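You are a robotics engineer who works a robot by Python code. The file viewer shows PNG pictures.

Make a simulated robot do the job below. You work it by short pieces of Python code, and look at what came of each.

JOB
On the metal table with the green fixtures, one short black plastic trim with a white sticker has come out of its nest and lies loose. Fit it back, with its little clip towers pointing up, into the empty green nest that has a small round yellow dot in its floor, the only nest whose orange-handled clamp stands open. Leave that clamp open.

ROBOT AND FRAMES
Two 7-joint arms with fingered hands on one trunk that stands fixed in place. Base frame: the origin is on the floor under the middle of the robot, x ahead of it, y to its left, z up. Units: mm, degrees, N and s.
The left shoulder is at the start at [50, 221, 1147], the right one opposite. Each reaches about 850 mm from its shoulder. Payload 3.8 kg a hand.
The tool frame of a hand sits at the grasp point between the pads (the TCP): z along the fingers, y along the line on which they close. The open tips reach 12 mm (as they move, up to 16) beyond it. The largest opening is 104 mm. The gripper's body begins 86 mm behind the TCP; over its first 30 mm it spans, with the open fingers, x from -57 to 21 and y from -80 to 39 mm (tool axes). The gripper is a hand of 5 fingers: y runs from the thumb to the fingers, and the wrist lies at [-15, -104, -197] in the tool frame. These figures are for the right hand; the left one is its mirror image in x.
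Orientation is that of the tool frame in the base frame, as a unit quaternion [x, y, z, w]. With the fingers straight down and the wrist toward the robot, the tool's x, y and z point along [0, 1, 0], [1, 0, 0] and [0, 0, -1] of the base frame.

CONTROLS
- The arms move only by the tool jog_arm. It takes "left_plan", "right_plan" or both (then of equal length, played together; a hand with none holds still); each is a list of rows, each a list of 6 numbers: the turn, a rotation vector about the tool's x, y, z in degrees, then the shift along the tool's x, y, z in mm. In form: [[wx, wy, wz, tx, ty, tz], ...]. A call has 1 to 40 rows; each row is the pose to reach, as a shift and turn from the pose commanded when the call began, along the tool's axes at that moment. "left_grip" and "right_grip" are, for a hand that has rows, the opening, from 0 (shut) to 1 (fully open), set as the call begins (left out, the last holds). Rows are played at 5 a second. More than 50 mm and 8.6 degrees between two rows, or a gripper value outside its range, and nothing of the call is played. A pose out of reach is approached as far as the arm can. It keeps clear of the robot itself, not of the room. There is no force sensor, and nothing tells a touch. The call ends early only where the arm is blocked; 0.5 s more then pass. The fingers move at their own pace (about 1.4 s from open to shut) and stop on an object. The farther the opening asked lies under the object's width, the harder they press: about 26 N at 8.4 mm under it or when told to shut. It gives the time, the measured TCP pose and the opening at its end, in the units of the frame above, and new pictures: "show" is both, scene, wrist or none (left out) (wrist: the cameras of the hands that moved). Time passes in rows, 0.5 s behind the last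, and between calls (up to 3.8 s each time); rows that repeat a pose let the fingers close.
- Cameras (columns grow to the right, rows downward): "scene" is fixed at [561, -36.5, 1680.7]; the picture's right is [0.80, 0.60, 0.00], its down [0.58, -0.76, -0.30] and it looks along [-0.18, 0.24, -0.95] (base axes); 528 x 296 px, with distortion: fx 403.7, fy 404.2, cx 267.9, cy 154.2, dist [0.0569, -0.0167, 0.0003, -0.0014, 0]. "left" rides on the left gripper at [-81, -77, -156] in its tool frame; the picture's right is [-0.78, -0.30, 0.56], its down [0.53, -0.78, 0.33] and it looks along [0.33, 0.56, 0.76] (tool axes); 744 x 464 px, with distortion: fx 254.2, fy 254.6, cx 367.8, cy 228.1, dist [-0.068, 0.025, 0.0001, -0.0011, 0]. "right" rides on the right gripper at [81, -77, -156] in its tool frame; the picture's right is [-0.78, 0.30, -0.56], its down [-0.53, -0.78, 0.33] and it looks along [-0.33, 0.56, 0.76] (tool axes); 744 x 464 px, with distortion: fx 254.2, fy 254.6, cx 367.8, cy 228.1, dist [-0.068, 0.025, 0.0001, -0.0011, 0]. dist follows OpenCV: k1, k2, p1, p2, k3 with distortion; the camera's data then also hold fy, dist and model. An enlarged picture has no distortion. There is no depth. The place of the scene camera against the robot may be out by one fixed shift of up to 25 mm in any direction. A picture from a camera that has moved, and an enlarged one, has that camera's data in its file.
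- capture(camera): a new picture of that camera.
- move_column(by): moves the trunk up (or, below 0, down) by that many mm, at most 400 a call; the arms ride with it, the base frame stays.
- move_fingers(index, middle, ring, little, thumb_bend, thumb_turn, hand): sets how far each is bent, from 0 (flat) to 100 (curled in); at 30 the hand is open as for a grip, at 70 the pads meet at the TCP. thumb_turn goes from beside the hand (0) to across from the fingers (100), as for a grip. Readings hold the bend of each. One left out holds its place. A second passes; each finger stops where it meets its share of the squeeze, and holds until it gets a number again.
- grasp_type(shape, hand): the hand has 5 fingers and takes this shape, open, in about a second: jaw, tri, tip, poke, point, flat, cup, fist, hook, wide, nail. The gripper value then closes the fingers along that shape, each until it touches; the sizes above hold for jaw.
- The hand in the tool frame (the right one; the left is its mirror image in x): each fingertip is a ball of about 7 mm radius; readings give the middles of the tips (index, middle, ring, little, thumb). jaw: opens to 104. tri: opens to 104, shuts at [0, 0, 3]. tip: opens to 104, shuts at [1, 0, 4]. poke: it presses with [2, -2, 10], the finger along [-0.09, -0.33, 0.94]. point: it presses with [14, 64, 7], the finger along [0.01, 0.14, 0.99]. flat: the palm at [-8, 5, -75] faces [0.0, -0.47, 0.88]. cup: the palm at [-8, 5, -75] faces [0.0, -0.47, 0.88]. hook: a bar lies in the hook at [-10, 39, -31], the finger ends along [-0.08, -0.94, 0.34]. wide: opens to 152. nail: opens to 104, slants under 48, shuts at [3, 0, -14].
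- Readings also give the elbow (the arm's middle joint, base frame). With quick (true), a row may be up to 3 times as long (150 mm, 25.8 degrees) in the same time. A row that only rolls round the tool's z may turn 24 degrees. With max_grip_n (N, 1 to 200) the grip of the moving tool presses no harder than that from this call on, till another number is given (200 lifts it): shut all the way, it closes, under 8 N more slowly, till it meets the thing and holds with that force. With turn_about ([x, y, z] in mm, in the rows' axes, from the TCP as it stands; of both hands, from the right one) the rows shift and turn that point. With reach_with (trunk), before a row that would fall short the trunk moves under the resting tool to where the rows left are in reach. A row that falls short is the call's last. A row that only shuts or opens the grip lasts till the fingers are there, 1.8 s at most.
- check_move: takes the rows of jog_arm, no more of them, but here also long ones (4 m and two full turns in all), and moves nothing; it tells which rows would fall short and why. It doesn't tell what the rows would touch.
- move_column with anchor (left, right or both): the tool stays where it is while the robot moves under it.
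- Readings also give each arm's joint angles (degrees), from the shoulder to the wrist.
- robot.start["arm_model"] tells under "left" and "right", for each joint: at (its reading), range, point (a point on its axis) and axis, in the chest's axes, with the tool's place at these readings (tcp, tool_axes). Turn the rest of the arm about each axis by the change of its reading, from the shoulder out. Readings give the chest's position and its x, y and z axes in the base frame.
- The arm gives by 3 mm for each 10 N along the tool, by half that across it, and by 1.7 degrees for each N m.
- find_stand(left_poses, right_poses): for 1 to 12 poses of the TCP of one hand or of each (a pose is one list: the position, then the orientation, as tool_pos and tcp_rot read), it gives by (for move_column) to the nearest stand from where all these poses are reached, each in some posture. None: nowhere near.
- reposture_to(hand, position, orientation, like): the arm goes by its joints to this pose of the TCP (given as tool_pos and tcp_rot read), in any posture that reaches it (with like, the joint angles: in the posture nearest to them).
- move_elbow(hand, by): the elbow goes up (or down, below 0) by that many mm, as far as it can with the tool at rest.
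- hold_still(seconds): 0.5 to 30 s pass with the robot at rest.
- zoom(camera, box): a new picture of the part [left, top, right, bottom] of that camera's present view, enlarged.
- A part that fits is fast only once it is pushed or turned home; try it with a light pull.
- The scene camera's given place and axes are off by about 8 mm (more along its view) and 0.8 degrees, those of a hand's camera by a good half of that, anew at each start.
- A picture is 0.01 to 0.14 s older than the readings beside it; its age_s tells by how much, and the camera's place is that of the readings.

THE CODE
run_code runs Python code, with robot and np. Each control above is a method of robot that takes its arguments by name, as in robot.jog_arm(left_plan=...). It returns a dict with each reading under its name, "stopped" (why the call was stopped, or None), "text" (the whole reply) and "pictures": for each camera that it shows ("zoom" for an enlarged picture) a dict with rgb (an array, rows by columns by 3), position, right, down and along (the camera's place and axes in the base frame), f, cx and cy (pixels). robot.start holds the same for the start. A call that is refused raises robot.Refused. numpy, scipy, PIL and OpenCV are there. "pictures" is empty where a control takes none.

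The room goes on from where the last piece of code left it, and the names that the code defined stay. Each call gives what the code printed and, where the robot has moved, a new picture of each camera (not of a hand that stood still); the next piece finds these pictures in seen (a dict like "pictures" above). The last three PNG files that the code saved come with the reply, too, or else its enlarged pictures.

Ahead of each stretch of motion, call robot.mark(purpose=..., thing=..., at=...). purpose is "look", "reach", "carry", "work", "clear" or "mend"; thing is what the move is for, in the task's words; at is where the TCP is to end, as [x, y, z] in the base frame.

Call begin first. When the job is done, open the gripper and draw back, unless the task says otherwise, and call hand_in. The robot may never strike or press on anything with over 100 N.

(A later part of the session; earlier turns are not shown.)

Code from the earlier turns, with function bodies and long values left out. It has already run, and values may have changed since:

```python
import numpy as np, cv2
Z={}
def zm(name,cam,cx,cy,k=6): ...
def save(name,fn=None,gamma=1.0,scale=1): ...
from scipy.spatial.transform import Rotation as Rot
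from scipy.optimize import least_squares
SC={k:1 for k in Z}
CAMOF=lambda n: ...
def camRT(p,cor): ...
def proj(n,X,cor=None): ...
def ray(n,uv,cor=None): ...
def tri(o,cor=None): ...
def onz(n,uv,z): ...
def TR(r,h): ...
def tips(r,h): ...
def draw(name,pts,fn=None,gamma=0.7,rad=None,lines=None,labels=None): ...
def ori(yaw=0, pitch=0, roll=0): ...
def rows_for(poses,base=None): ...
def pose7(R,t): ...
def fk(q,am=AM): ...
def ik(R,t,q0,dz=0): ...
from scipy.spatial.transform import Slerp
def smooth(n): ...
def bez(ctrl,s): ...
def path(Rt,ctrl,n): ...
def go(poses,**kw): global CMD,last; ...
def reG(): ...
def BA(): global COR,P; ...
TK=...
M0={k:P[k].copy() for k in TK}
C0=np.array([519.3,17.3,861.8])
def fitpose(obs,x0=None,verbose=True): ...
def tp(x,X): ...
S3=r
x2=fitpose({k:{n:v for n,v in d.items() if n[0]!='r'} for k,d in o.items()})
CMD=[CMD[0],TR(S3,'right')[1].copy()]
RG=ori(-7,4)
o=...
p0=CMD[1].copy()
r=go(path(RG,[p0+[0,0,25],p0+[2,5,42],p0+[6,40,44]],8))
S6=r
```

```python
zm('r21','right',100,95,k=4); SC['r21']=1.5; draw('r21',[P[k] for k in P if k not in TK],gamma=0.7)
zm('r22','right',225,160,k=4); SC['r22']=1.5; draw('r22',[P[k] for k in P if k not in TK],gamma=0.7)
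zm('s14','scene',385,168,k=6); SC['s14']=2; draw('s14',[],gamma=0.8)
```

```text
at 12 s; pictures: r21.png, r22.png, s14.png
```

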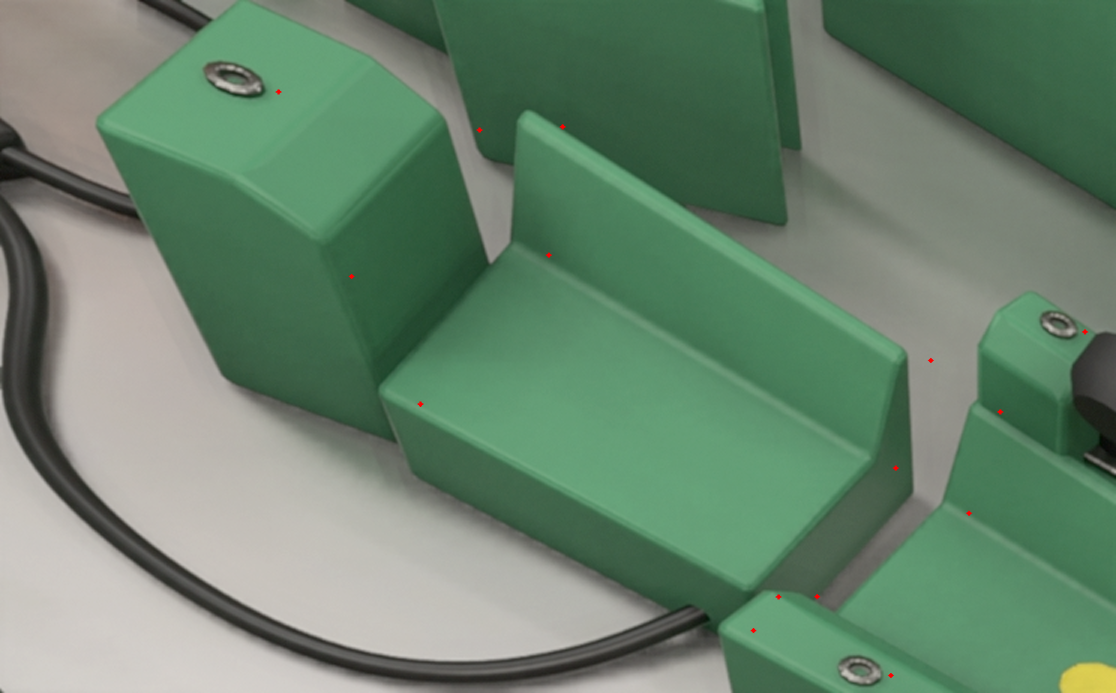

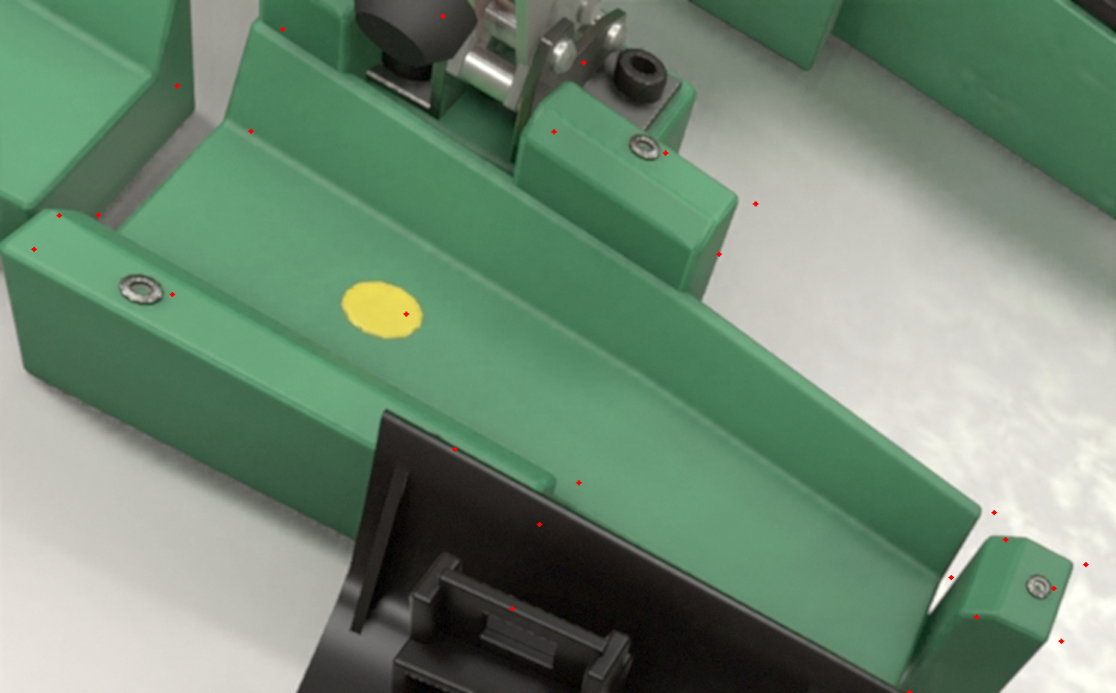

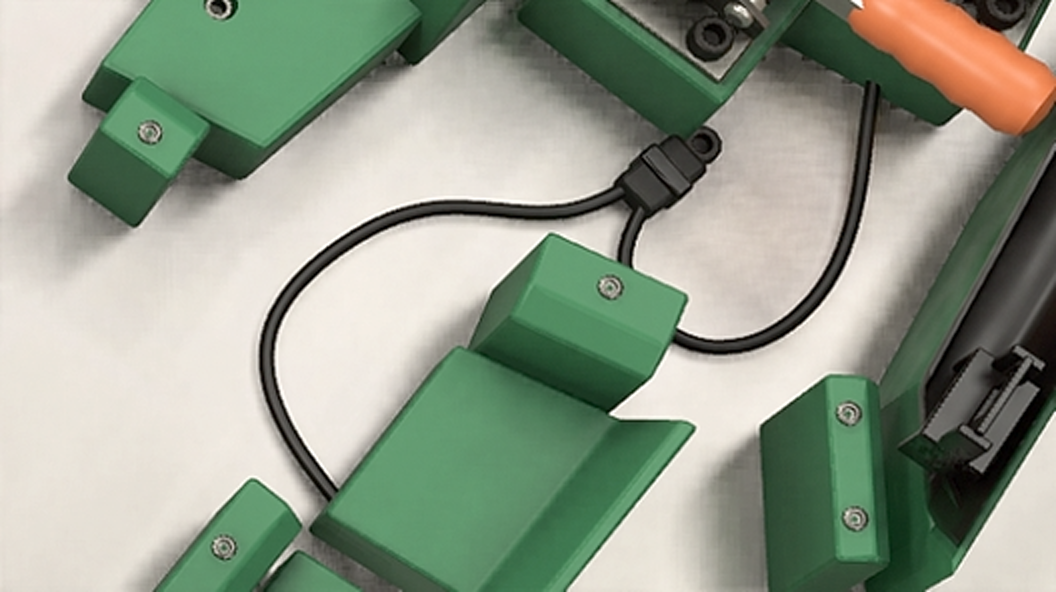

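```python
import copy
def register(names,obs,sp=3,sr=0.3):
    base={n:{k:np.array(Z[n][k],float) for k in ['position','right','down','along']} for n in names}
    def apply(x):
        R=Rot.from_rotvec(np.radians(x[3:])).as_matrix()
        for n in names:
            Z[n]=dict(Z[n]); Z[n]['position']=base[n]['position']+x[:3]
            for k in ['right','down','along']: Z[n][k]=R@base[n][k]
    def f(x):
        apply(x); r=[]
        for k,o in obs.items():
            for n,uv in o.items():
                t,d=ray(n,uv); v=P[k]-t; r+=list((v-d*(v@d))/0.15)
        return np.r_[r,x[:3]/sp,x[3:]/sr]
    s=least_squares(f,np.zeros(6),diff_step=None,x_scale=1.0); apply(s.x)
    print('reg',np.round(s.x,2).tolist(),'res',np.round(np.linalg.norm(s.fun[:-6].reshape(-1,3),axis=1)*0.15,2).tolist()); return s.x
d6=register(['r20','r21','r22'],dict(sF=dict(r21=(234,78)),sC=dict(r21=(1058,324)),sA=dict(r21=(859,670),r22=(141,289)),dot=dict(r22=(382,310)),sD=dict(r22=(644,147)),sE=dict(r22=(1038,586),r20=(709,134))))
o={'K1':dict(r20=(648,407),s13=(426,324),l12=(366,437)),'K2':dict(r20=(770,465),l12=(461,391)),'K3':dict(r20=(746,529),l12=(495,424)),'K4':dict(r20=(618,469),s13=(380,285),l12=(398,471)),
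'T1':dict(s13=(780,44),l12=(19,527),r22=(385,410)),'T2':dict(l12=(122,621),r20=(86,270))}
x4=fitpose(o)
N={'F_cham_near':dict(r21=(320,241),s14=(513,315)),'F_cham_far':dict(r21=(445,117),s14=(651,376)),'F_top_near':dict(r21=(240,179),s14=(531,277)),'F_top_far':dict(r21=(371,58),s14=(673,338)),
'F_back_near':dict(r21=(97,125),s14=(552,233)),'F_back_far':dict(r21=(243,-2),s14=(688,296)),
'b2_near_hi':dict(r21=(381,391),s14=(459,346)),'b2_near_lo':dict(r21=(748,589),s14=(318,516)),'b2_top_hi':dict(r21=(526,111),s14=(695,426)),'b2_crease_hi':dict(r21=(514,243),s14=(615,420)),
'E_cham_far':dict(r22=(989,537),l3=(929,78)),'E_cham_near':dict(r22=(961,613),s6=(281,456),l3=(997,134)),'E_top_near':dict(r22=(1003,615),s6=(270,482),l3=(1026,108)),
'b1_near_lo':dict(r22=(897,686),s6=(232,421),l3=(1015,214)),'b1_top_lo':dict(r22=(981,510),s6=(408,522),l3=(891,72)),
'b1_crease_hi':dict(r22=(225,122),s5=(591,383),l3=(324,430)),
'D_cham_lo':dict(r22=(693,250),s6=(640,287),l3=(573,183)),'D_cham_hi':dict(r22=(521,137),s6=(738,168)),'D_top_lo':dict(r22=(720,217),s6=(668,299)),
'A_cham_lo':dict(r22=(554,479),s5=(238,535),l3=(712,364)),
'C_cham_hi':dict(r21=(980,346),s5=(655,397),l3=(276,352)),
}
for k,o in N.items(): X,e=tri(o); P[k]=X; print(k,X,e)
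for k in TK: print(k,M0[k],tp(x4,M0[k]))
```

```text
reg [0.98, -2.21, -0.64, -0.0, -0.14, -0.09] res [0.05, 0.08, 0.09, 0.02, 0.07, 0.06, 0.03, 0.08]
shift [26.4 43.7 45.8] rot [-2.97, -1.21, -0.65] res [0.4 0.3 0.4 0.2 0.4 0.4 0.3 0.4 0.2 0.3 0.5 0.7 0.1 0.3 0.3]
F_cham_near [606.  287.2 891.9] [0.2 0.2]
F_cham_far [630.  291.8 892.5] [0.4 0.4]
F_top_near [604.7 292.2 896.7] [0.7 0.7]
F_top_far [629.2 297.8 895.8] [0.8 0.8]
F_back_near [603.2 301.9 895.5] [0.1 0.1]
F_back_far [626.9 306.  896.7] [0.1 0.1]
b2_near_hi [602.9 283.5 875.1] [0.1 0.1]
b2_near_lo [599.7 244.  877.5] [0.5 0.5]
b2_top_hi [640.6 290.9 888.7] [0. 0.]
b2_crease_hi [630.7 288.1 876.8] [0. 0.]
E_cham_far [616.5 123.7 891.2] [0.1 0.1]
E_cham_near [601.  122.8 891.2] [0.1 0.1 0.1]
E_top_near [601.5 117.7 894.6] [0.5 0.1 0.6]
b1_near_lo [592.7 125.2 876.8] [0.3 0.4 0.3]
b1_top_lo [622.8 126.4 888.6] [0.3 0.5 0.3]
b1_crease_hi [627.5 238.1 875.5] [0.4 0.3 0.7]
D_cham_lo [631.2 178.4 899. ] [0.7 0.7 0.7]
D_cham_hi [632.9 203.7 898.8] [0.3 0.3]
D_top_lo [634.9 177.8 903.6] [0. 0.]
A_cham_lo [594.2 178.8 884.3] [0.2 0.4 0.4]
C_cham_hi [635.  236.7 899.6] [1.1 1.7 0.7]
K1 [520.3  65.3 864. ] [547.2 109.1 907.4]
K2 [518.8  43.3 864.1] [545.5  87.1 908.6]
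K3 [507.7  44.1 863.9] [534.4  87.9 908.1]
K4 [509.1  66.  863.9] [536.  109.9 907. ]
T1 [542.  146.  881.2] [569.6 190.3 920.9]
T2 [507.6 139.4 865. ] [535.4 183.2 904.2]
T3 [524.9 -18.3 881.4] [550.4  26.4 929.2]
T4 [497.5 -19.  866.8] [523.4  25.3 914. ]
kink [533.4  34.6 882.1] [559.6  79.2 927.3]
rib0 [525.3 140.1 863.5] [553.1 183.6 903.1]
rib1 [522.6  93.9 863.6] [549.8 137.6 905.6]
rib2 [518.5  36.5 863.9] [545.1  80.2 908.7]
rib3 [512.2 -15.6 863.9] [538.2  28.3 911.3]
tw1_hi [520.8 130.5 891.7] [548.  175.5 931.7]
tw1_lo [520.7 113.5 892.2] [547.6 158.6 933.1]
tw2_hi [513.2  25.6 895.8] [539.   71.1 941. ]
tw2_lo [513.    9.2 895.4] [538.6  54.7 941.5]
tw1_deck_near_hi [515.2 130.9 882.5] [542.5 175.5 922.4]
tw1_deck_near_lo [514.9 113.1 883. ] [542.  157.8 923.8]
tw2_deck_near_hi [507.4  26.3 886.3] [533.4  71.4 931.4]
tw2_deck_near_lo [507.2   8.4 886.1] [533.   53.5 932.1]
at 12 s; pictures: none, as the robot has not moved
```

```python
def true_hand(r,d,campos):
    R,t=TR(r,'right'); dR=Rot.from_rotvec(np.radians(d[3:])).as_matrix()
    return [dR@R, campos+dR@(t-(campos-d[:3]))]
def hand_for(xt,xnow,H):
    Rn=Rot.from_rotvec(np.radians(xnow[3:])).as_matrix(); Rt=Rot.from_rotvec(np.radians(xt[3:])).as_matrix()
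    D=Rt@Rn.T
    return D@H[0], C0+xt[:3]+D@(H[1]-C0-xnow[:3])
H=true_hand(S6,d6,Z['r22']['position']); print(H[1],CMD[1],np.degrees(Rot.from_matrix(H[0]@CMD[0].T).as_rotvec()))
CMD=H
XF=np.array([95.4,144.7,14.4,0,0,-0.1])
Rt,tt=hand_for(XF+[-32,-0.5,19.3,0,0,0],x4,H); print(tt, hand_for(XF,x4,H)[1])
ps=path(Rt,[[552,130,930],tt],9)
print(robot.check_move(right_plan=rows_for(ps+[hand_for(XF+[0,0,19,0,0,0],x4,H),hand_for(XF,x4,H)]))['text'])
robot.mark(purpose='carry',thing='black trim',at=[float(round(v)) for v in hand_for(XF,x4,H)[1]])
r=go(ps); S7=r
zm('r23','right',275,245,k=3.2); SC['r23']=1.5; draw('r23',[P[k] for k in ['sA','sB','sC','sD','sE','sF','dot']],gamma=0.5)
zm('l13','left',520,205,k=3.3); SC['l13']=1.5; draw('l13',[P[k] for k in ['sA','sB','sC','sD','sE','sF','dot']],gamma=0.5)
zm('s15','scene',358,190,k=4.5); SC['s15']=2; draw('s15',[],gamma=0.5)
```

```text
[547.3  56.3 929.8] [549.3  56.3 927.5] [-0.1 -0.  -0.1]
[584.8 155.7 917.4] [616.8 156.2 898.1]
every row is in reach
right fingertips at the last pose, as now bent (base frame): [[631.0, 164.0, 894.0], [629.0, 146.0, 894.0], [605.0, 129.0, 961.0], [603.0, 117.0, 965.0], [598.0, 159.0, 893.0]]
t 14.7 pos [584.7 154.8 916. ] cmd [584.8 155.7 917.4] rot err [0.07, -0.21, 0.11] open 17.0
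tips tool [[8.9, 14.2, 5.0], [-8.3, 13.3, 2.5], [-25.2, -4.1, -66.7], [-37.8, -5.8, -70.0], [0.8, -18.9, 3.0]] [64.0, 66.0, 100.0, 100.0, 62.0, 100.0]
tips base [[600.1, 162.2, 912.1], [597.1, 145.1, 913.7], [574.3, 127.3, 981.1], [571.0, 114.9, 983.7], [566.2, 157.9, 912.2]]
joints [89.7, -6.8, -86.1, 64.6, 41.8, -80.5, 81.5] chest [11.4, -0.8, 1151.0] left [500.4, 325.1, 1154.9]
at 15 s; pictures: scene, right, r23.png, l13.png, s15.png
```

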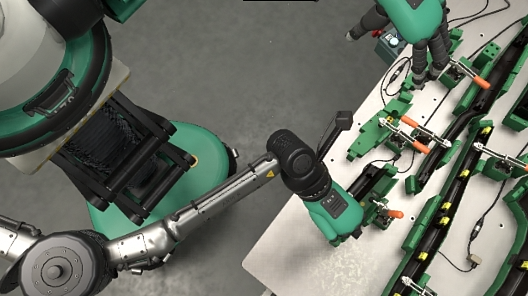

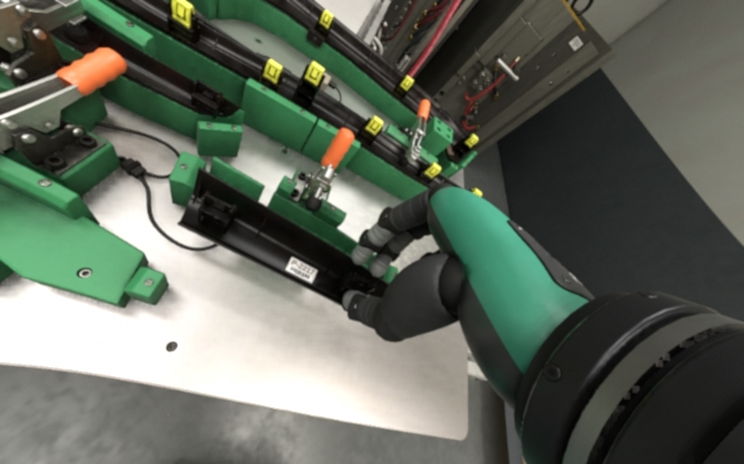

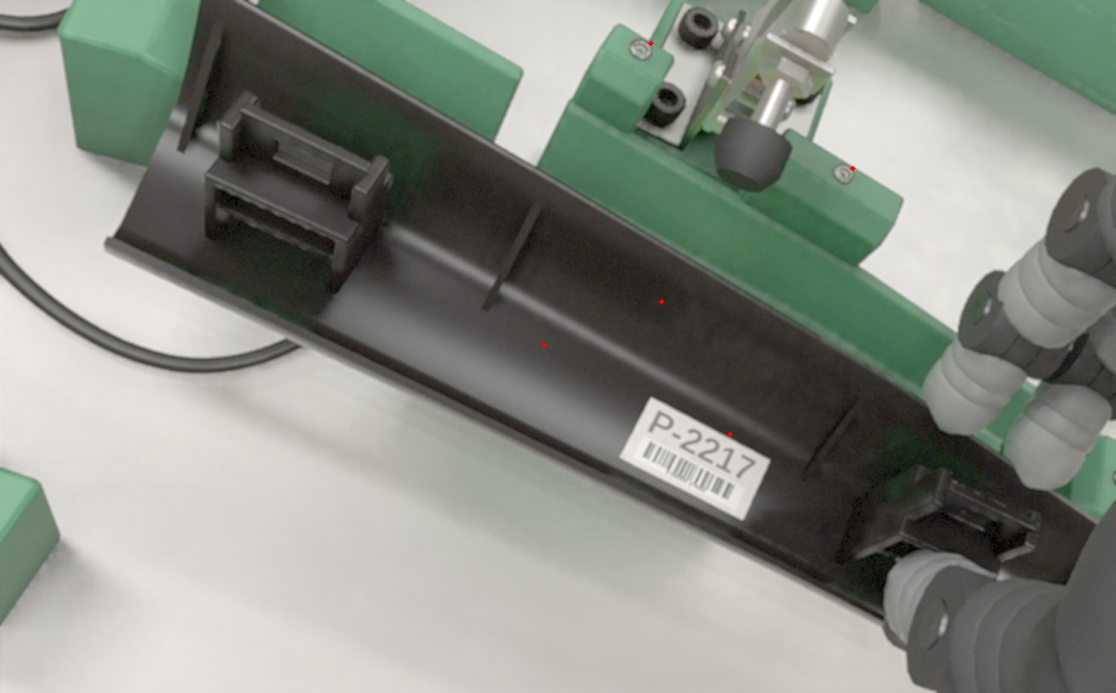

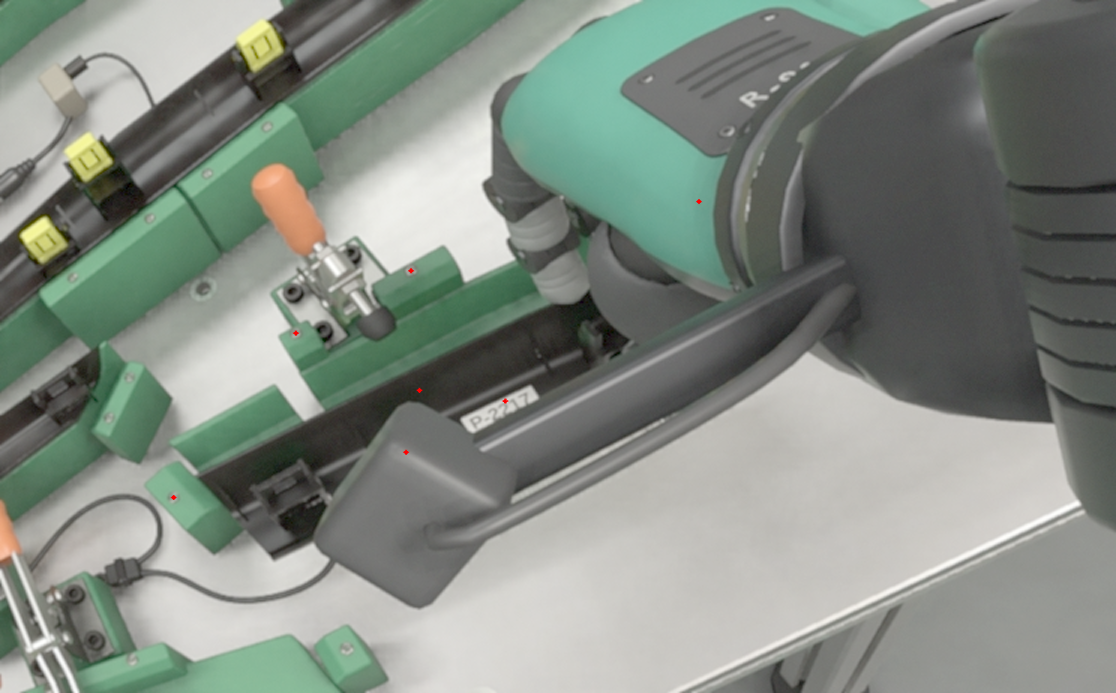

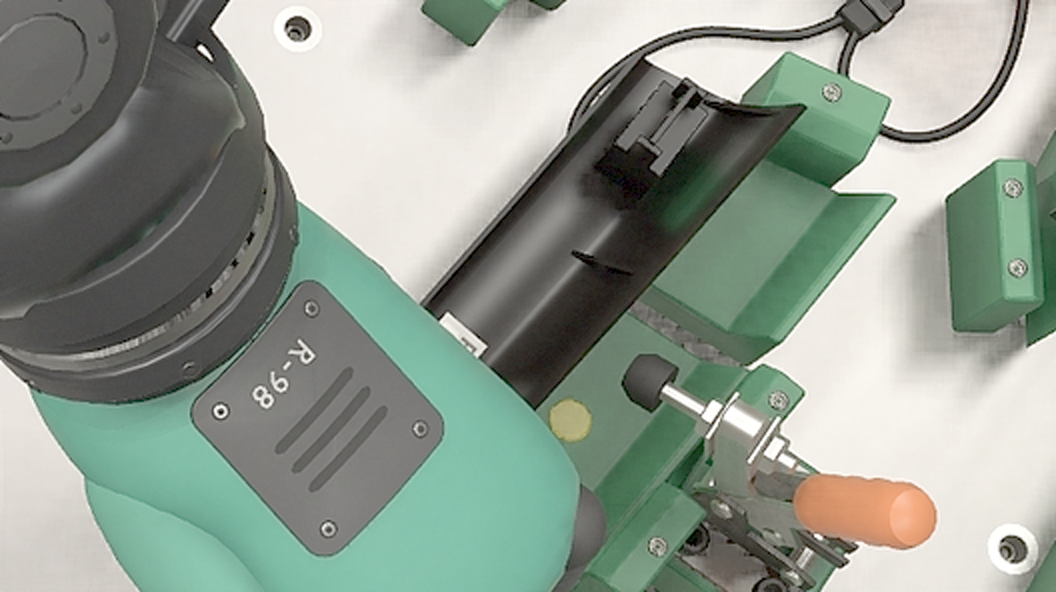

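```python
zm('r24','right',225,165,k=4.5); SC['r24']=1.5; draw('r24',[P[k] for k in ['sC','sF','sG','sH','h2']],gamma=0.6)
zm('r25','right',215,305,k=4); SC['r25']=1.5; draw('r25',[P[k] for k in ['h1']],gamma=0.6)
zm('l14','left',470,230,k=6); SC['l14']=1.5; draw('l14',[P[k] for k in ['sC','sF']],gamma=0.5)
```

```text
at 15 s; pictures: r24.png, r25.png, l14.png
```

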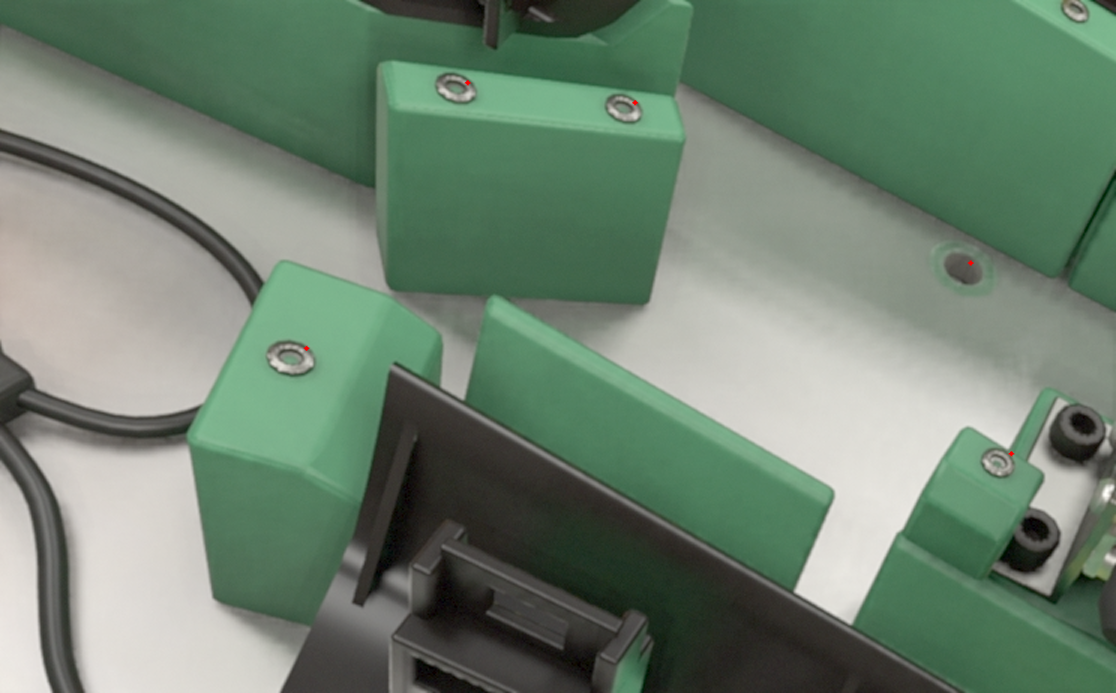

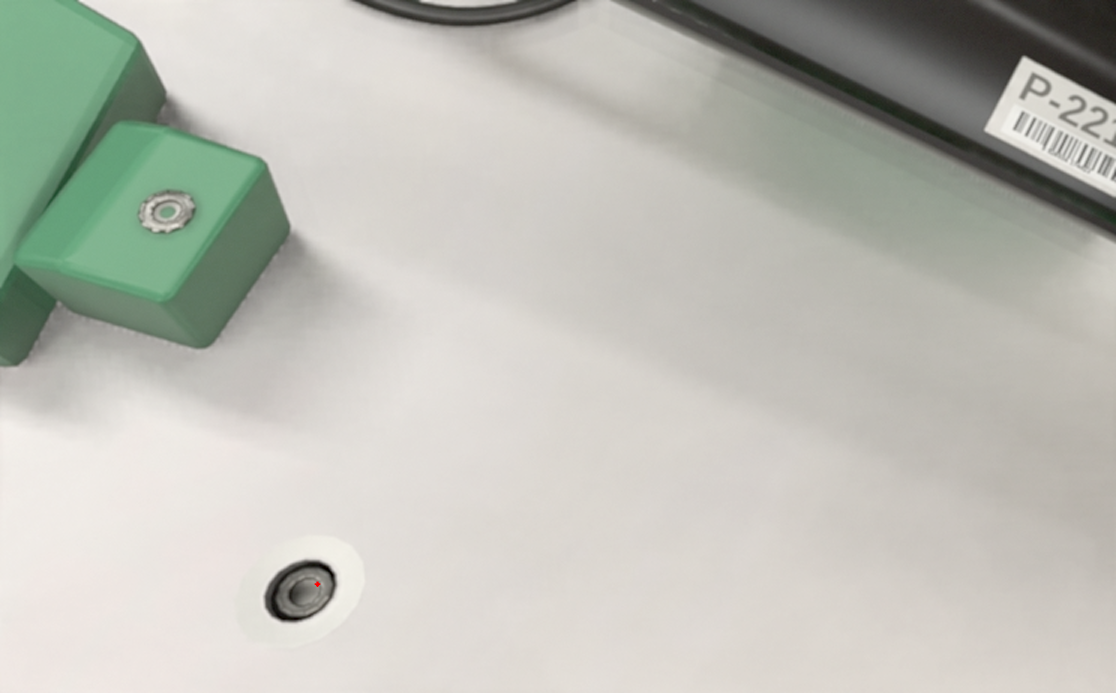

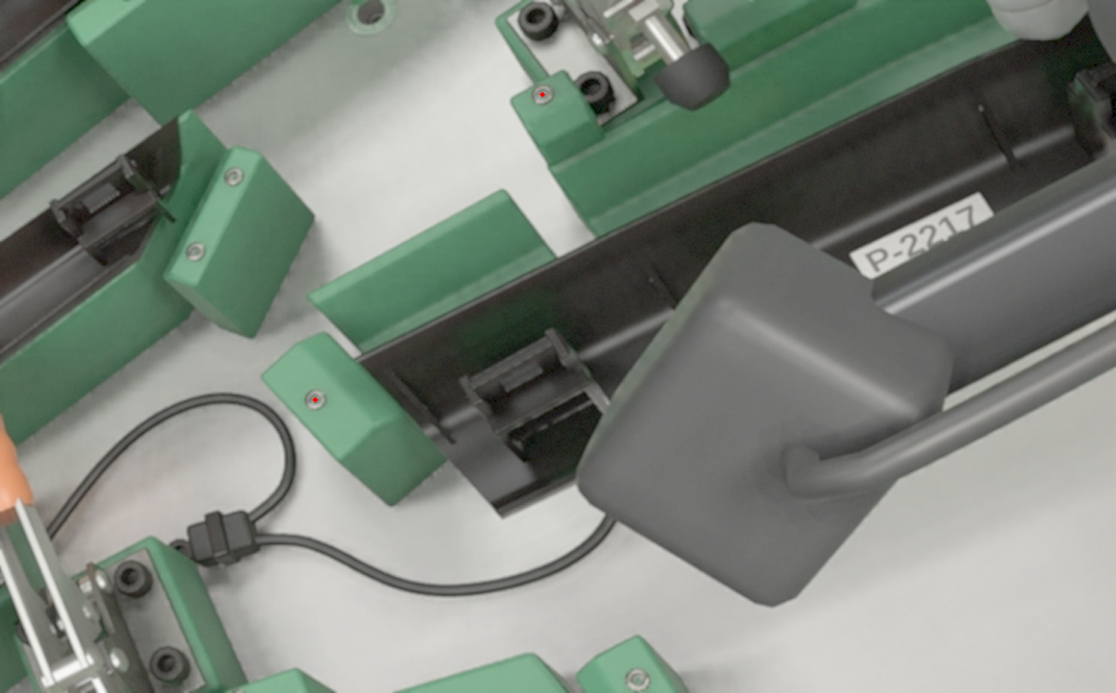

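```python
d7=register(['r23','r24','r25'],dict(sF=dict(r24=(290,357)),sG=dict(r24=(455,88)),sH=dict(r24=(623,108)),sC=dict(r24=(997,463),r23=(640,48)),sD=dict(r23=(843,174)),h1=dict(r25=(301,591)),h2=dict(r24=(962,268))))
o={'K1':dict(r23=(652,397),s15=(488,348),l14=(850,255)),'K2':dict(r23=(771,459),l14=(981,193)),'K3':dict(r23=(743,520)),'K4':dict(r23=(619,457),s15=(447,312)),
'T1':dict(s15=(806,105),l14=(355,359),r24=(394,364)),'T2':dict(l14=(501,517),r23=(105,246),s15=(641,56))}
x5=fitpose(o)
for k in TK: print(k,tp(x5,M0[k]), tp(XF,M0[k]))
H=true_hand(S7,d7,Z['r24']['position']); print(H[1],CMD[1],np.degrees(Rot.from_matrix(H[0]@CMD[0].T).as_rotvec()))
```

```text
reg [1.74, -0.99, 1.69, -0.07, 0.2, 0.12] res [0.08, 0.18, 0.14, 0.22, 0.2, 0.03, 0.12, 0.12]
shift [ 65.  141.4  32.4] rot [-0.9, -2.33, -2.26] res [0.1 0.4 0.4 0.2 0.5 0.2 0.  0.1 0.4 0.1 0.1 0.3 0.3 0.7]
K1 [587.1 206.7 895.7] [615.8 210.  878.4]
K2 [584.8 184.8 896. ] [614.3 188.  878.5]
K3 [573.7 186.  895.4] [603.1 188.8 878.3]
K4 [576.  207.9 895.1] [604.6 210.8 878.3]
T1 [611.3 286.8 912.6] [637.7 290.7 895.6]
T2 [577.4 281.2 895. ] [603.2 284.1 879.4]
T3 [587.7 123.2 914.5] [620.2 126.4 895.8]
T4 [560.9 123.4 898.8] [592.9 125.8 881.2]
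kink [598.3 175.8 914.8] [628.8 179.3 896.5]
rib0 [595.1 281.2 894.3] [620.9 284.8 877.9]
rib1 [590.5 235.2 895. ] [618.1 238.6 878. ]
rib2 [584.2 177.9 896. ] [613.9 181.2 878.3]
rib3 [575.8 126.1 896.5] [607.5 129.1 878.3]
tw1_hi [589.1 272.2 922.4] [616.4 275.2 906.1]
tw1_lo [588.3 255.3 923.2] [616.3 258.2 906.6]
tw2_hi [577.2 167.8 927.7] [608.7 170.3 910.2]
tw2_lo [576.3 151.4 927.6] [608.4 153.9 909.8]
tw1_deck_near_hi [583.9 272.7 913. ] [610.8 275.6 896.9]
tw1_deck_near_lo [582.9 255.  913.8] [610.4 257.8 897.4]
tw2_deck_near_hi [571.8 168.6 918. ] [602.8 171.  900.7]
tw2_deck_near_lo [570.9 150.7 918.1] [602.6 153.1 900.5]
[586.1 153.8 917.5] [584.8 155.7 917.4] [ 0.  -0.   0.2]
at 15 s; pictures: none, as the robot has not moved
```

```python
CMD=H
Rt,tt=hand_for(XF+[-0.5,-0.3,18.5,0.3,0,0.3],x5,H); print(tt)
n=7; sl=Slerp([0,1],Rot.from_matrix([CMD[0],Rt])); ps=[]
for s in smooth(n):
    a=min(1,s*2.2)
    ps.append((sl(a).as_matrix(),CMD[1]+(tt-CMD[1])*np.array([s,a,a])))
r=go(ps); S8=r
zm('r26','right',275,245,k=3.2); SC['r26']=1.5; draw('r26',[P[k] for k in ['sA','sB','sC','sD','sE','sF','dot']],gamma=0.5)
zm('r27','right',205,200,k=4.5); SC['r27']=1.5; draw('r27',[P[k] for k in ['sC','sF','sG','sH','h2']],gamma=0.6)
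zm('s16','scene',370,190,k=5); SC['s16']=2; draw('s16',[],gamma=0.5)
```

```text
[617.1 156.4 917.9]
t 16.4 pos [615.  157.1 915.6] cmd [617.1 156.4 917.9] rot err [0.02, 0.04, -0.31] open 16.7
tips tool [[8.9, 14.2, 5.0], [-8.6, 13.2, 4.0], [-25.2, -4.1, -66.7], [-37.8, -5.8, -70.0], [0.8, -18.9, 3.0]] [64.0, 65.0, 100.0, 100.0, 62.0, 100.0]
tips base [[629.9, 165.2, 911.2], [627.5, 147.8, 911.1], [608.6, 128.0, 980.5], [606.0, 115.4, 983.0], [596.2, 159.5, 912.7]]
joints [89.8, -10.6, -83.2, 52.1, 45.0, -74.3, 72.0] chest [11.4, -0.8, 1151.0] left [500.4, 325.0, 1154.9]
at 16 s; pictures: scene, right, r26.png, r27.png, s16.png
```

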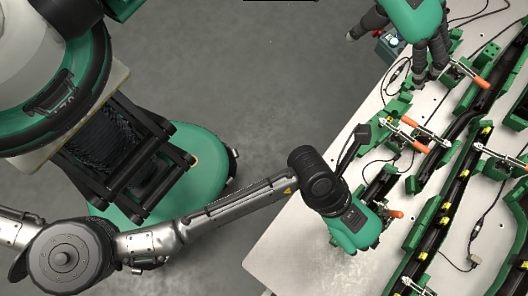

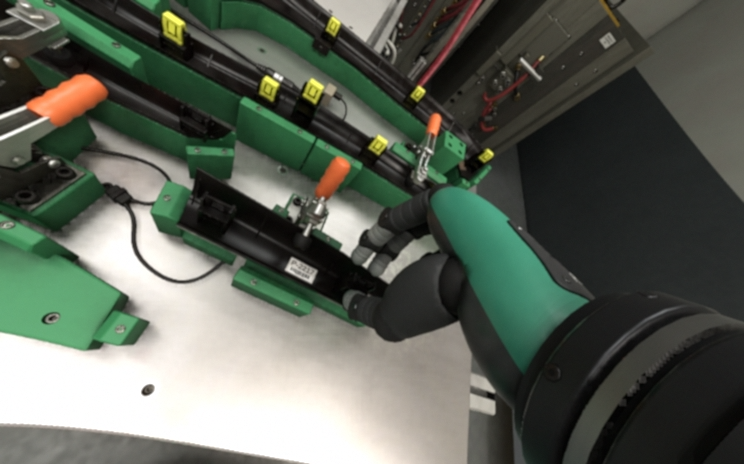

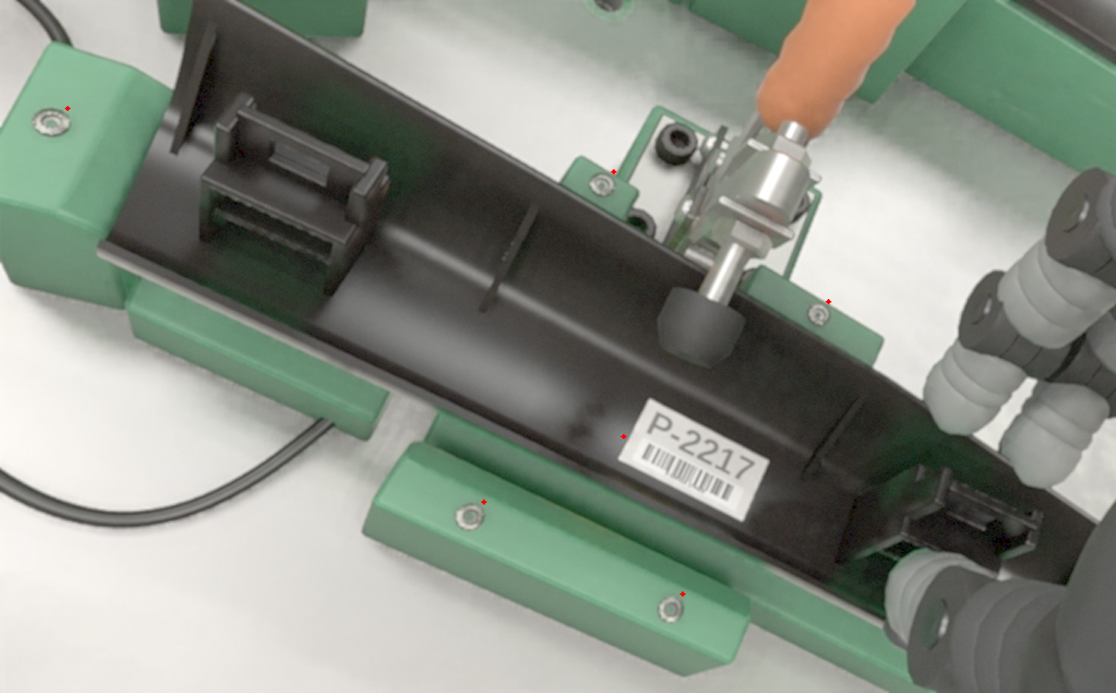

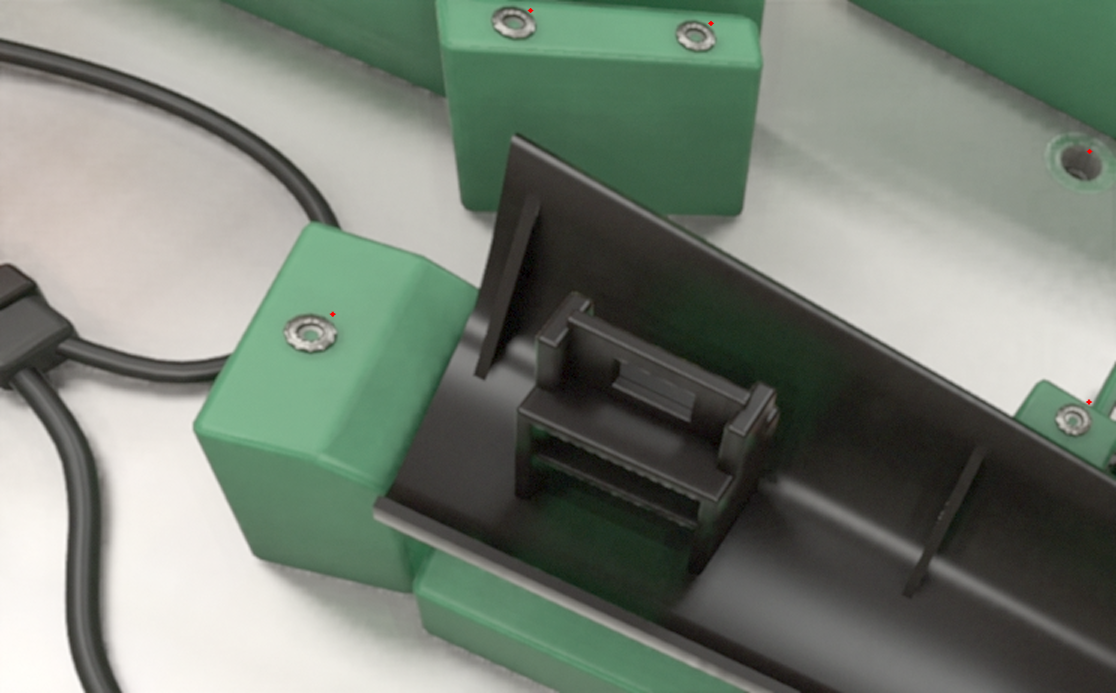

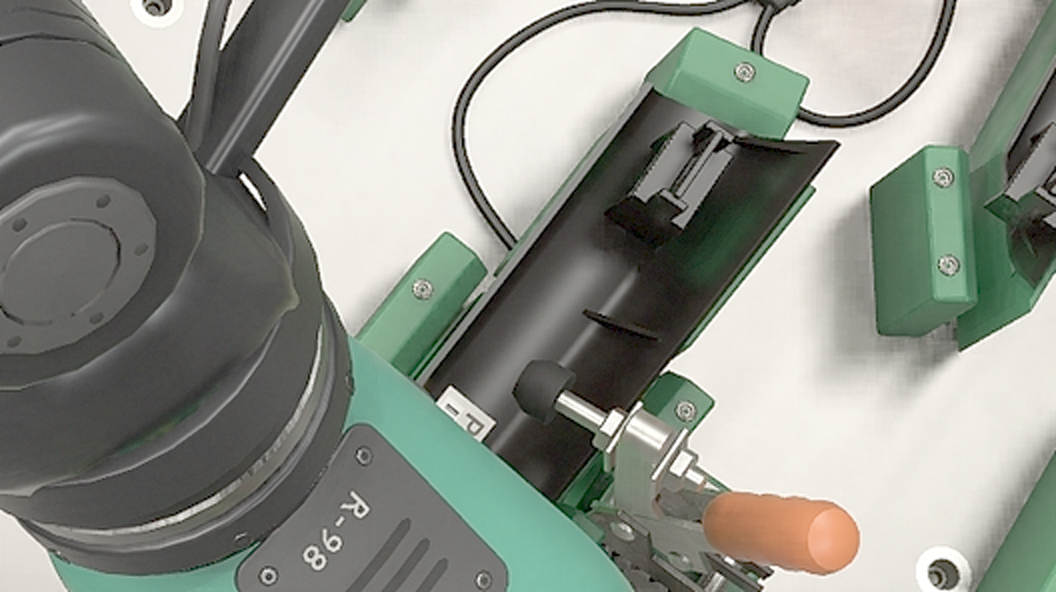

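```python
d8=register(['r26','r27'],dict(sF=dict(r27=(310,333),r26=(51,122)),sG=dict(r27=(513,22)),sH=dict(r27=(696,36)),sC=dict(r27=(1072,420),r26=(601,184)),sD=dict(r26=(818,314)),sA=dict(r26=(469,516)),sB=dict(r26=(670,609)),h2=dict(r27=(1080,162))))
o={'K1':dict(r26=(649,398),s16=(496,423)),'K2':dict(r26=(770,459)),'K3':dict(r26=(742,522)),'K4':dict(r26=(617,459),s16=(450,385)),
'T1':dict(s16=(841,143),r27=(516,135)),'T2':dict(r26=(98,251),r27=(375,511),s16=(655,87))}
x6=fitpose(o)
for k in ['T1','T2','T3','T4','kink','K1','K4']: print(k,tp(x6,M0[k]), tp(XF,M0[k]))
H=true_hand(S8,d8,Z['r26']['position']); print(H[1],CMD[1],np.degrees(Rot.from_matrix(H[0]@CMD[0].T).as_rotvec()))
# near lip outline, back-projected on its height
for uv in [(98,251),(250,327),(385,390),(520,454),(620,502),(720,553),(800,591),(880,626)]:
    t,d=ray('r26',uv); Rn=Rot.from_rotvec(np.radians(x6[3:])).as_matrix()
    tl=Rn.T@(t-C0-x6[:3])+C0; dl=Rn.T@d; X=tl+dl*(865-tl[2])/dl[2]; print(uv,X,tp(XF,X))
for k in ['A_cham_lo','A_in_hi','D_cham_lo','D_cham_hi']: print(k,P[k])
for uv in [(430,442),(600,523),(750,598)]: print('A inner',onz('r26',uv,884.2))
```

```text
reg [3.34, -0.88, 1.16, -0.02, 0.24, 0.2] res [0.12, 0.13, 0.25, 0.14, 0.18, 0.16, 0.09, 0.08, 0.11, 0.06]
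shift [ 95.  144.8  33. ] rot [0.68, 1.41, 0.53] res [0.1 0.3 0.2 0.3 0.2 0.2 0.4 0.1 0.5 0.4 1.6]
T1 [636.4 290.8 915.3] [637.7 290.7 895.6]
T2 [601.6 284.  899.7] [603.2 284.1 879.4]
T3 [620.7 126.3 913.9] [620.2 126.4 895.8]
T4 [593.  125.6 899.9] [592.9 125.8 881.2]
kink [628.8 179.3 915. ] [628.8 179.3 896.5]
K1 [614.9 210.1 897.6] [615.8 210.  878.4]
K4 [603.7 210.7 897.8] [604.6 210.8 878.3]
[617.9 156.4 916.5] [617.1 156.4 917.9] [-0.   0.3 -0.1]
(98, 251) [507.1 139.3 865. ] [602.7 284.1 879.4]
(250, 327) [505.5 119.1 865. ] [601.1 263.8 879.4]
(385, 390) [504.6 100.  865. ] [600.2 244.7 879.4]
(520, 454) [503.5  79.5 865. ] [599.  224.2 879.4]
(620, 502) [502.6  63.2 865. ] [598.  207.9 879.4]
(720, 553) [501.1  45.7 865. ] [596.6 190.5 879.4]
(800, 591) [500.3  31.2 865. ] [595.7 176.  879.4]
(880, 626) [499.9  16.1 865. ] [595.3 160.9 879.4]
A_cham_lo [594.2 178.8 884.3]
A_in_hi [597.3 238.5 884.8]
D_cham_lo [631.2 178.4 899. ]
D_cham_hi [632.9 203.7 898.8]
A inner [598.7 236.1 884.2]
A inner [597.  207.2 884.2]
A inner [594.9 179.2 884.2]
at 16 s; pictures: none, as the robot has not moved
```

```python
CMD=H
XT=XF+[0.5,0,0,0.2,0.5,0.1]
Rt,tt=hand_for(XT,x6,H); print(tt)
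n=7; sl=Slerp([0,1],Rot.from_matrix([CMD[0],Rt])); ps=[]
for s in smooth(n):
    a=min(1,s*3)
    ps.append((sl(a).as_matrix(),CMD[1]+(tt-CMD[1])*np.array([a,a,s])))
r=go(ps); S9=r
zm('r28','right',270,238,k=3.0); SC['r28']=1.5; draw('r28',[],gamma=0.5)
zm('r29','right',200,190,k=4.5); SC['r29']=1.5; draw('r29',[],gamma=0.6)
zm('s17','scene',370,190,k=5); SC['s17']=2; draw('s17',[tp(XF,M0[k]) for k in ['T1','T2','K1','K4']],gamma=0.5)
```

```text
[618.4 156.5 897.9]
t 18.0 pos [616.  158.7 898.5] cmd [618.4 156.5 897.9] rot err [0.22, -0.36, 0.13] open 16.6
tips tool [[8.9, 14.2, 5.0], [-8.6, 13.2, 4.0], [-25.2, -4.1, -66.7], [-37.8, -5.8, -70.0], [1.1, -18.9, 2.8]] [64.0, 65.0, 100.0, 100.0, 62.0, 100.0]
tips base [[631.0, 166.7, 894.3], [628.6, 149.3, 894.2], [608.4, 130.0, 963.4], [605.6, 117.4, 965.9], [597.3, 161.5, 895.4]]
joints [88.1, -10.9, -84.5, 51.7, 42.8, -73.0, 73.5] chest [10.9, -0.7, 1151.0] left [499.9, 325.2, 1155.1]
at 18 s; pictures: scene, right, r28.png, r29.png, s17.png
```

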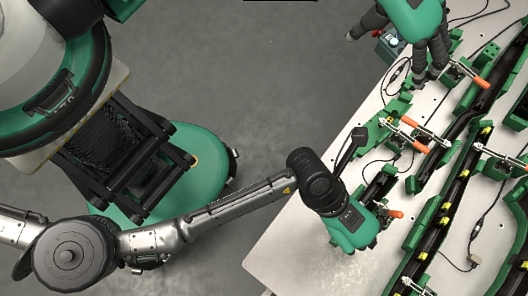

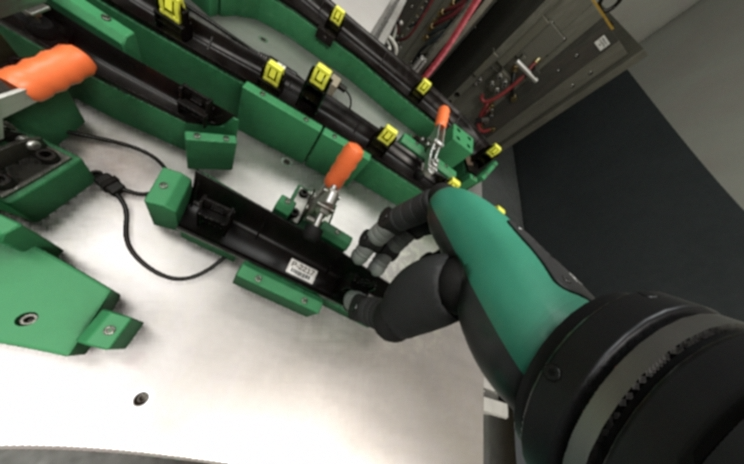

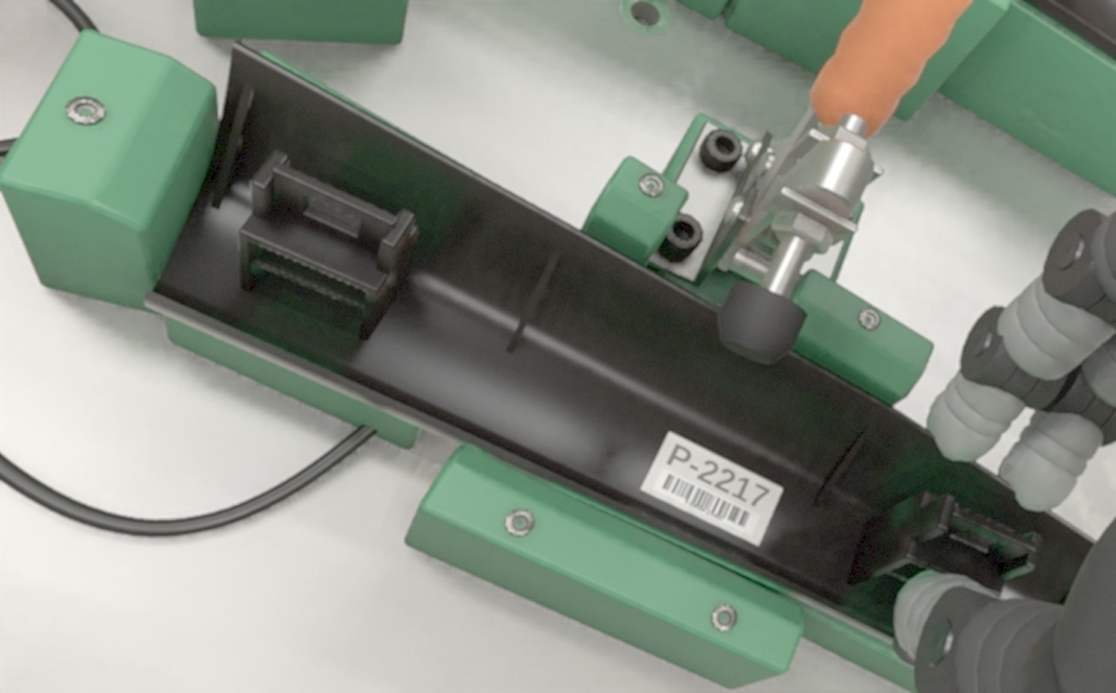

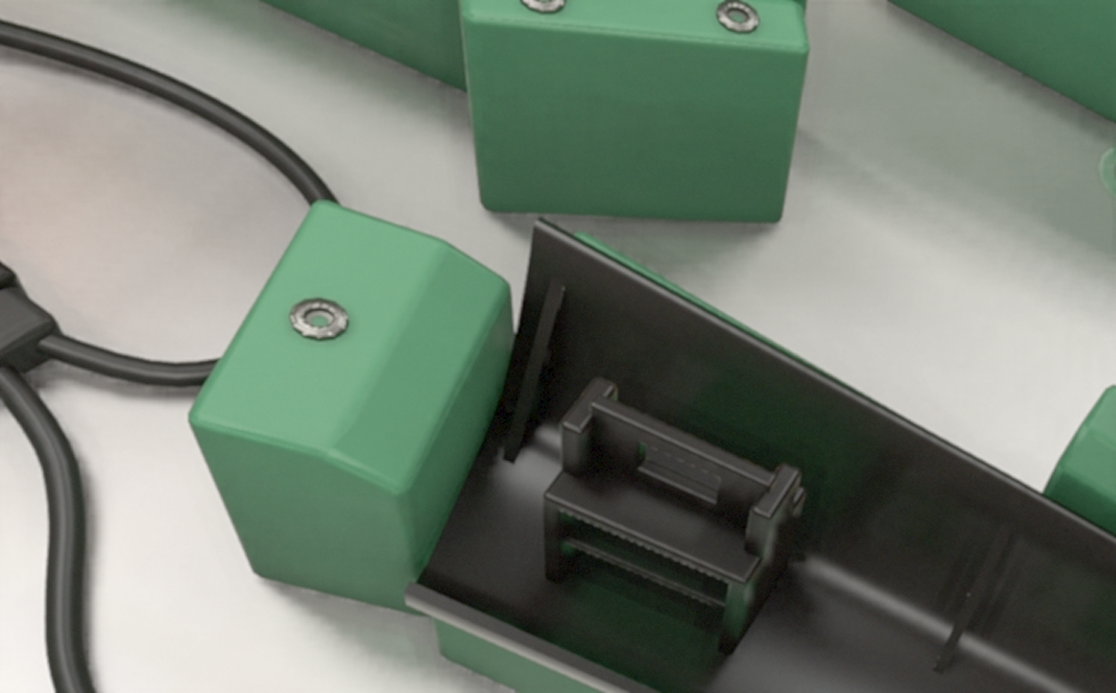

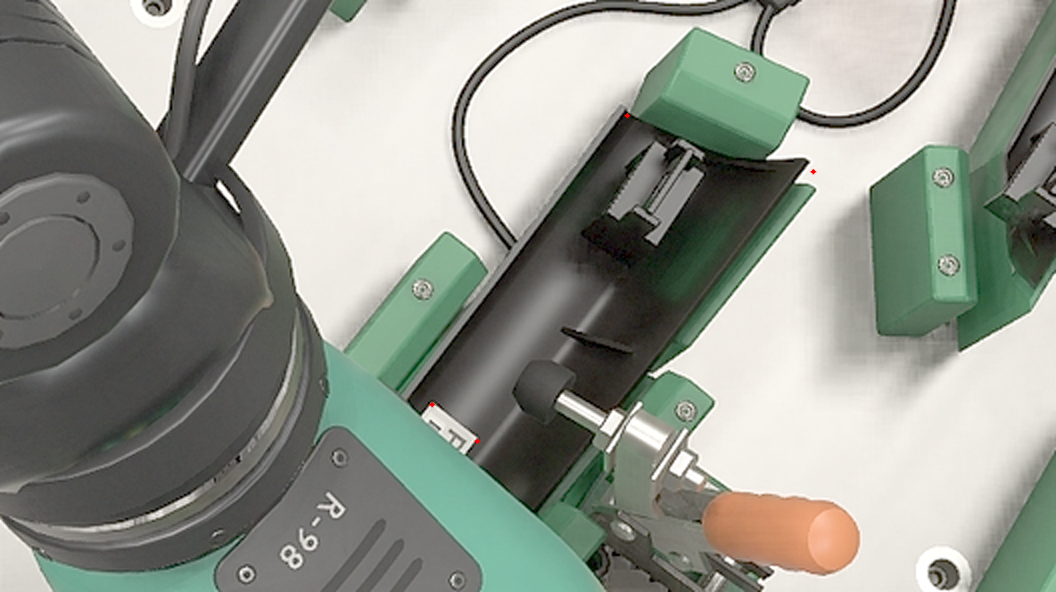

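```python
d9=register(['r28','r29'],dict(sF=dict(r29=(319,318),r28=(85,110)),sH=dict(r29=(737,16)),sC=dict(r28=(651,185)),sD=dict(r28=(869,319)),sA=dict(r28=(518,522)),sB=dict(r28=(723,617)),h2=dict(r28=(644,14))))
o={'K1':dict(r28=(669,431),s17=(480,441)),'K2':dict(r28=(784,487)),'K3':dict(r28=(758,546)),'K4':dict(r28=(640,488),s17=(435,402)),
'T1':dict(s17=(808,160),r29=(539,219)),'T2':dict(r28=(144,304),r29=(405,600),s17=(624,106))}
x7=fitpose(o)
for k in ['T1','T2','T3','T4','kink','K1','K4']: print(k,tp(x7,M0[k]), tp(XF,M0[k]))
for k in ['T1','T2','K1','K4']: print(k,tri(o[k]))
H=true_hand(S9,d9,Z['r28']['position']); print(H[1],CMD[1],np.degrees(Rot.from_matrix(H[0]@CMD[0].T).as_rotvec()))
```

```text
reg [2.08, -2.5, 0.49, 0.02, 0.07, 0.04] res [0.08, 0.09, 0.23, 0.15, 0.04, 0.11, 0.1, 0.09]
shift [ 96.5 145.   15.5] rot [-0.02, 0.73, 1.46] res [0.2 0.7 0.3 0.4 0.  0.6 0.2 0.1 0.7 0.5 1. ]
T1 [635.4 291.6 896.4] [637.7 290.7 895.6]
T2 [601.  284.1 880.5] [603.2 284.1 879.4]
T3 [622.5 126.9 896.8] [620.2 126.4 895.8]
T4 [595.  125.5 882.5] [592.9 125.8 881.2]
kink [629.7 180.  897.4] [628.8 179.3 896.5]
K1 [615.5 210.4 879.4] [615.8 210.  878.4]
K4 [604.3 210.8 879.5] [604.6 210.8 878.3]
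T1 (array([635.6, 291.7, 896.4]), array([0.1, 0.1]))
T2 (array([601.5, 285.2, 877.7]), array([0.5, 0.4, 0.9]))
K1 (array([616.1, 210.3, 878.2]), array([0.3, 0.3]))
K4 (array([604.5, 211. , 879.7]), array([0.3, 0.3]))
[617.9 156.3 898.9] [618.4 156.5 897.9] [ 0.2 -0.3  0.2]
at 18 s; pictures: none, as the robot has not moved
```

```python
CMD=H
XT=XF+[0.3,0,0.2,0,0.5,0.1]
Rt,tt=hand_for(XT,x7,H); print(tt)
r=go(path(Rt,[tt],3))
robot.mark(purpose='clear',thing='black trim',at=[560,90,1030])
r=go([(Rt,tt)],right_grip=0.36); S10=r
zm('r30','right',285,238,k=2.7); SC['r30']=1.5; draw('r30',[],gamma=0.5)
zm('s18','scene',370,190,k=5); SC['s18']=2; draw('s18',[tp(XF,M0[k]) for k in ['T1','T2','K1','K4']],gamma=0.5)
```

```text
[616.9 155.9 898. ]
t 18.9 pos [615.5 158.3 898.2] cmd [616.9 155.9 898. ] rot err [0.06, 0.11, 0.12] open 16.7
tips tool [[8.9, 14.2, 5.0], [-8.6, 13.2, 4.0], [-25.2, -4.1, -66.7], [-37.8, -5.8, -70.0], [1.1, -18.9, 2.8]] [64.0, 65.0, 100.0, 100.0, 62.0, 100.0]
tips base [[630.6, 166.0, 894.0], [627.9, 148.7, 893.9], [607.2, 129.6, 963.1], [604.1, 117.1, 965.5], [596.9, 161.5, 895.1]]
joints [89.1, -11.1, -86.2, 51.7, 44.1, -73.2, 75.4] chest [11.2, -0.8, 1150.7] left [500.1, 325.0, 1154.9]
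t 20.5 pos [615.7 158.8 897.4] cmd [616.9 155.9 898. ] rot err [0.06, 0.27, 0.13] open 36.1
tips tool [[9.2, 25.4, 5.3], [-8.5, 26.2, 4.6], [-24.4, -6.7, -56.3], [-37.4, -8.3, -63.7], [-0.2, -27.5, 2.4]] [55.0, 56.0, 96.0, 98.0, 56.0, 100.0]
tips base [[642.0, 165.7, 893.1], [641.0, 148.0, 892.7], [605.3, 131.8, 951.9], [602.2, 118.6, 958.5], [588.4, 161.6, 894.5]]
joints [89.0, -11.1, -86.2, 51.7, 44.1, -73.2, 75.5] chest [11.5, -0.7, 1150.7] left [500.3, 325.0, 1155.0]
at 21 s; pictures: scene, right, r30.png, s18.png
```

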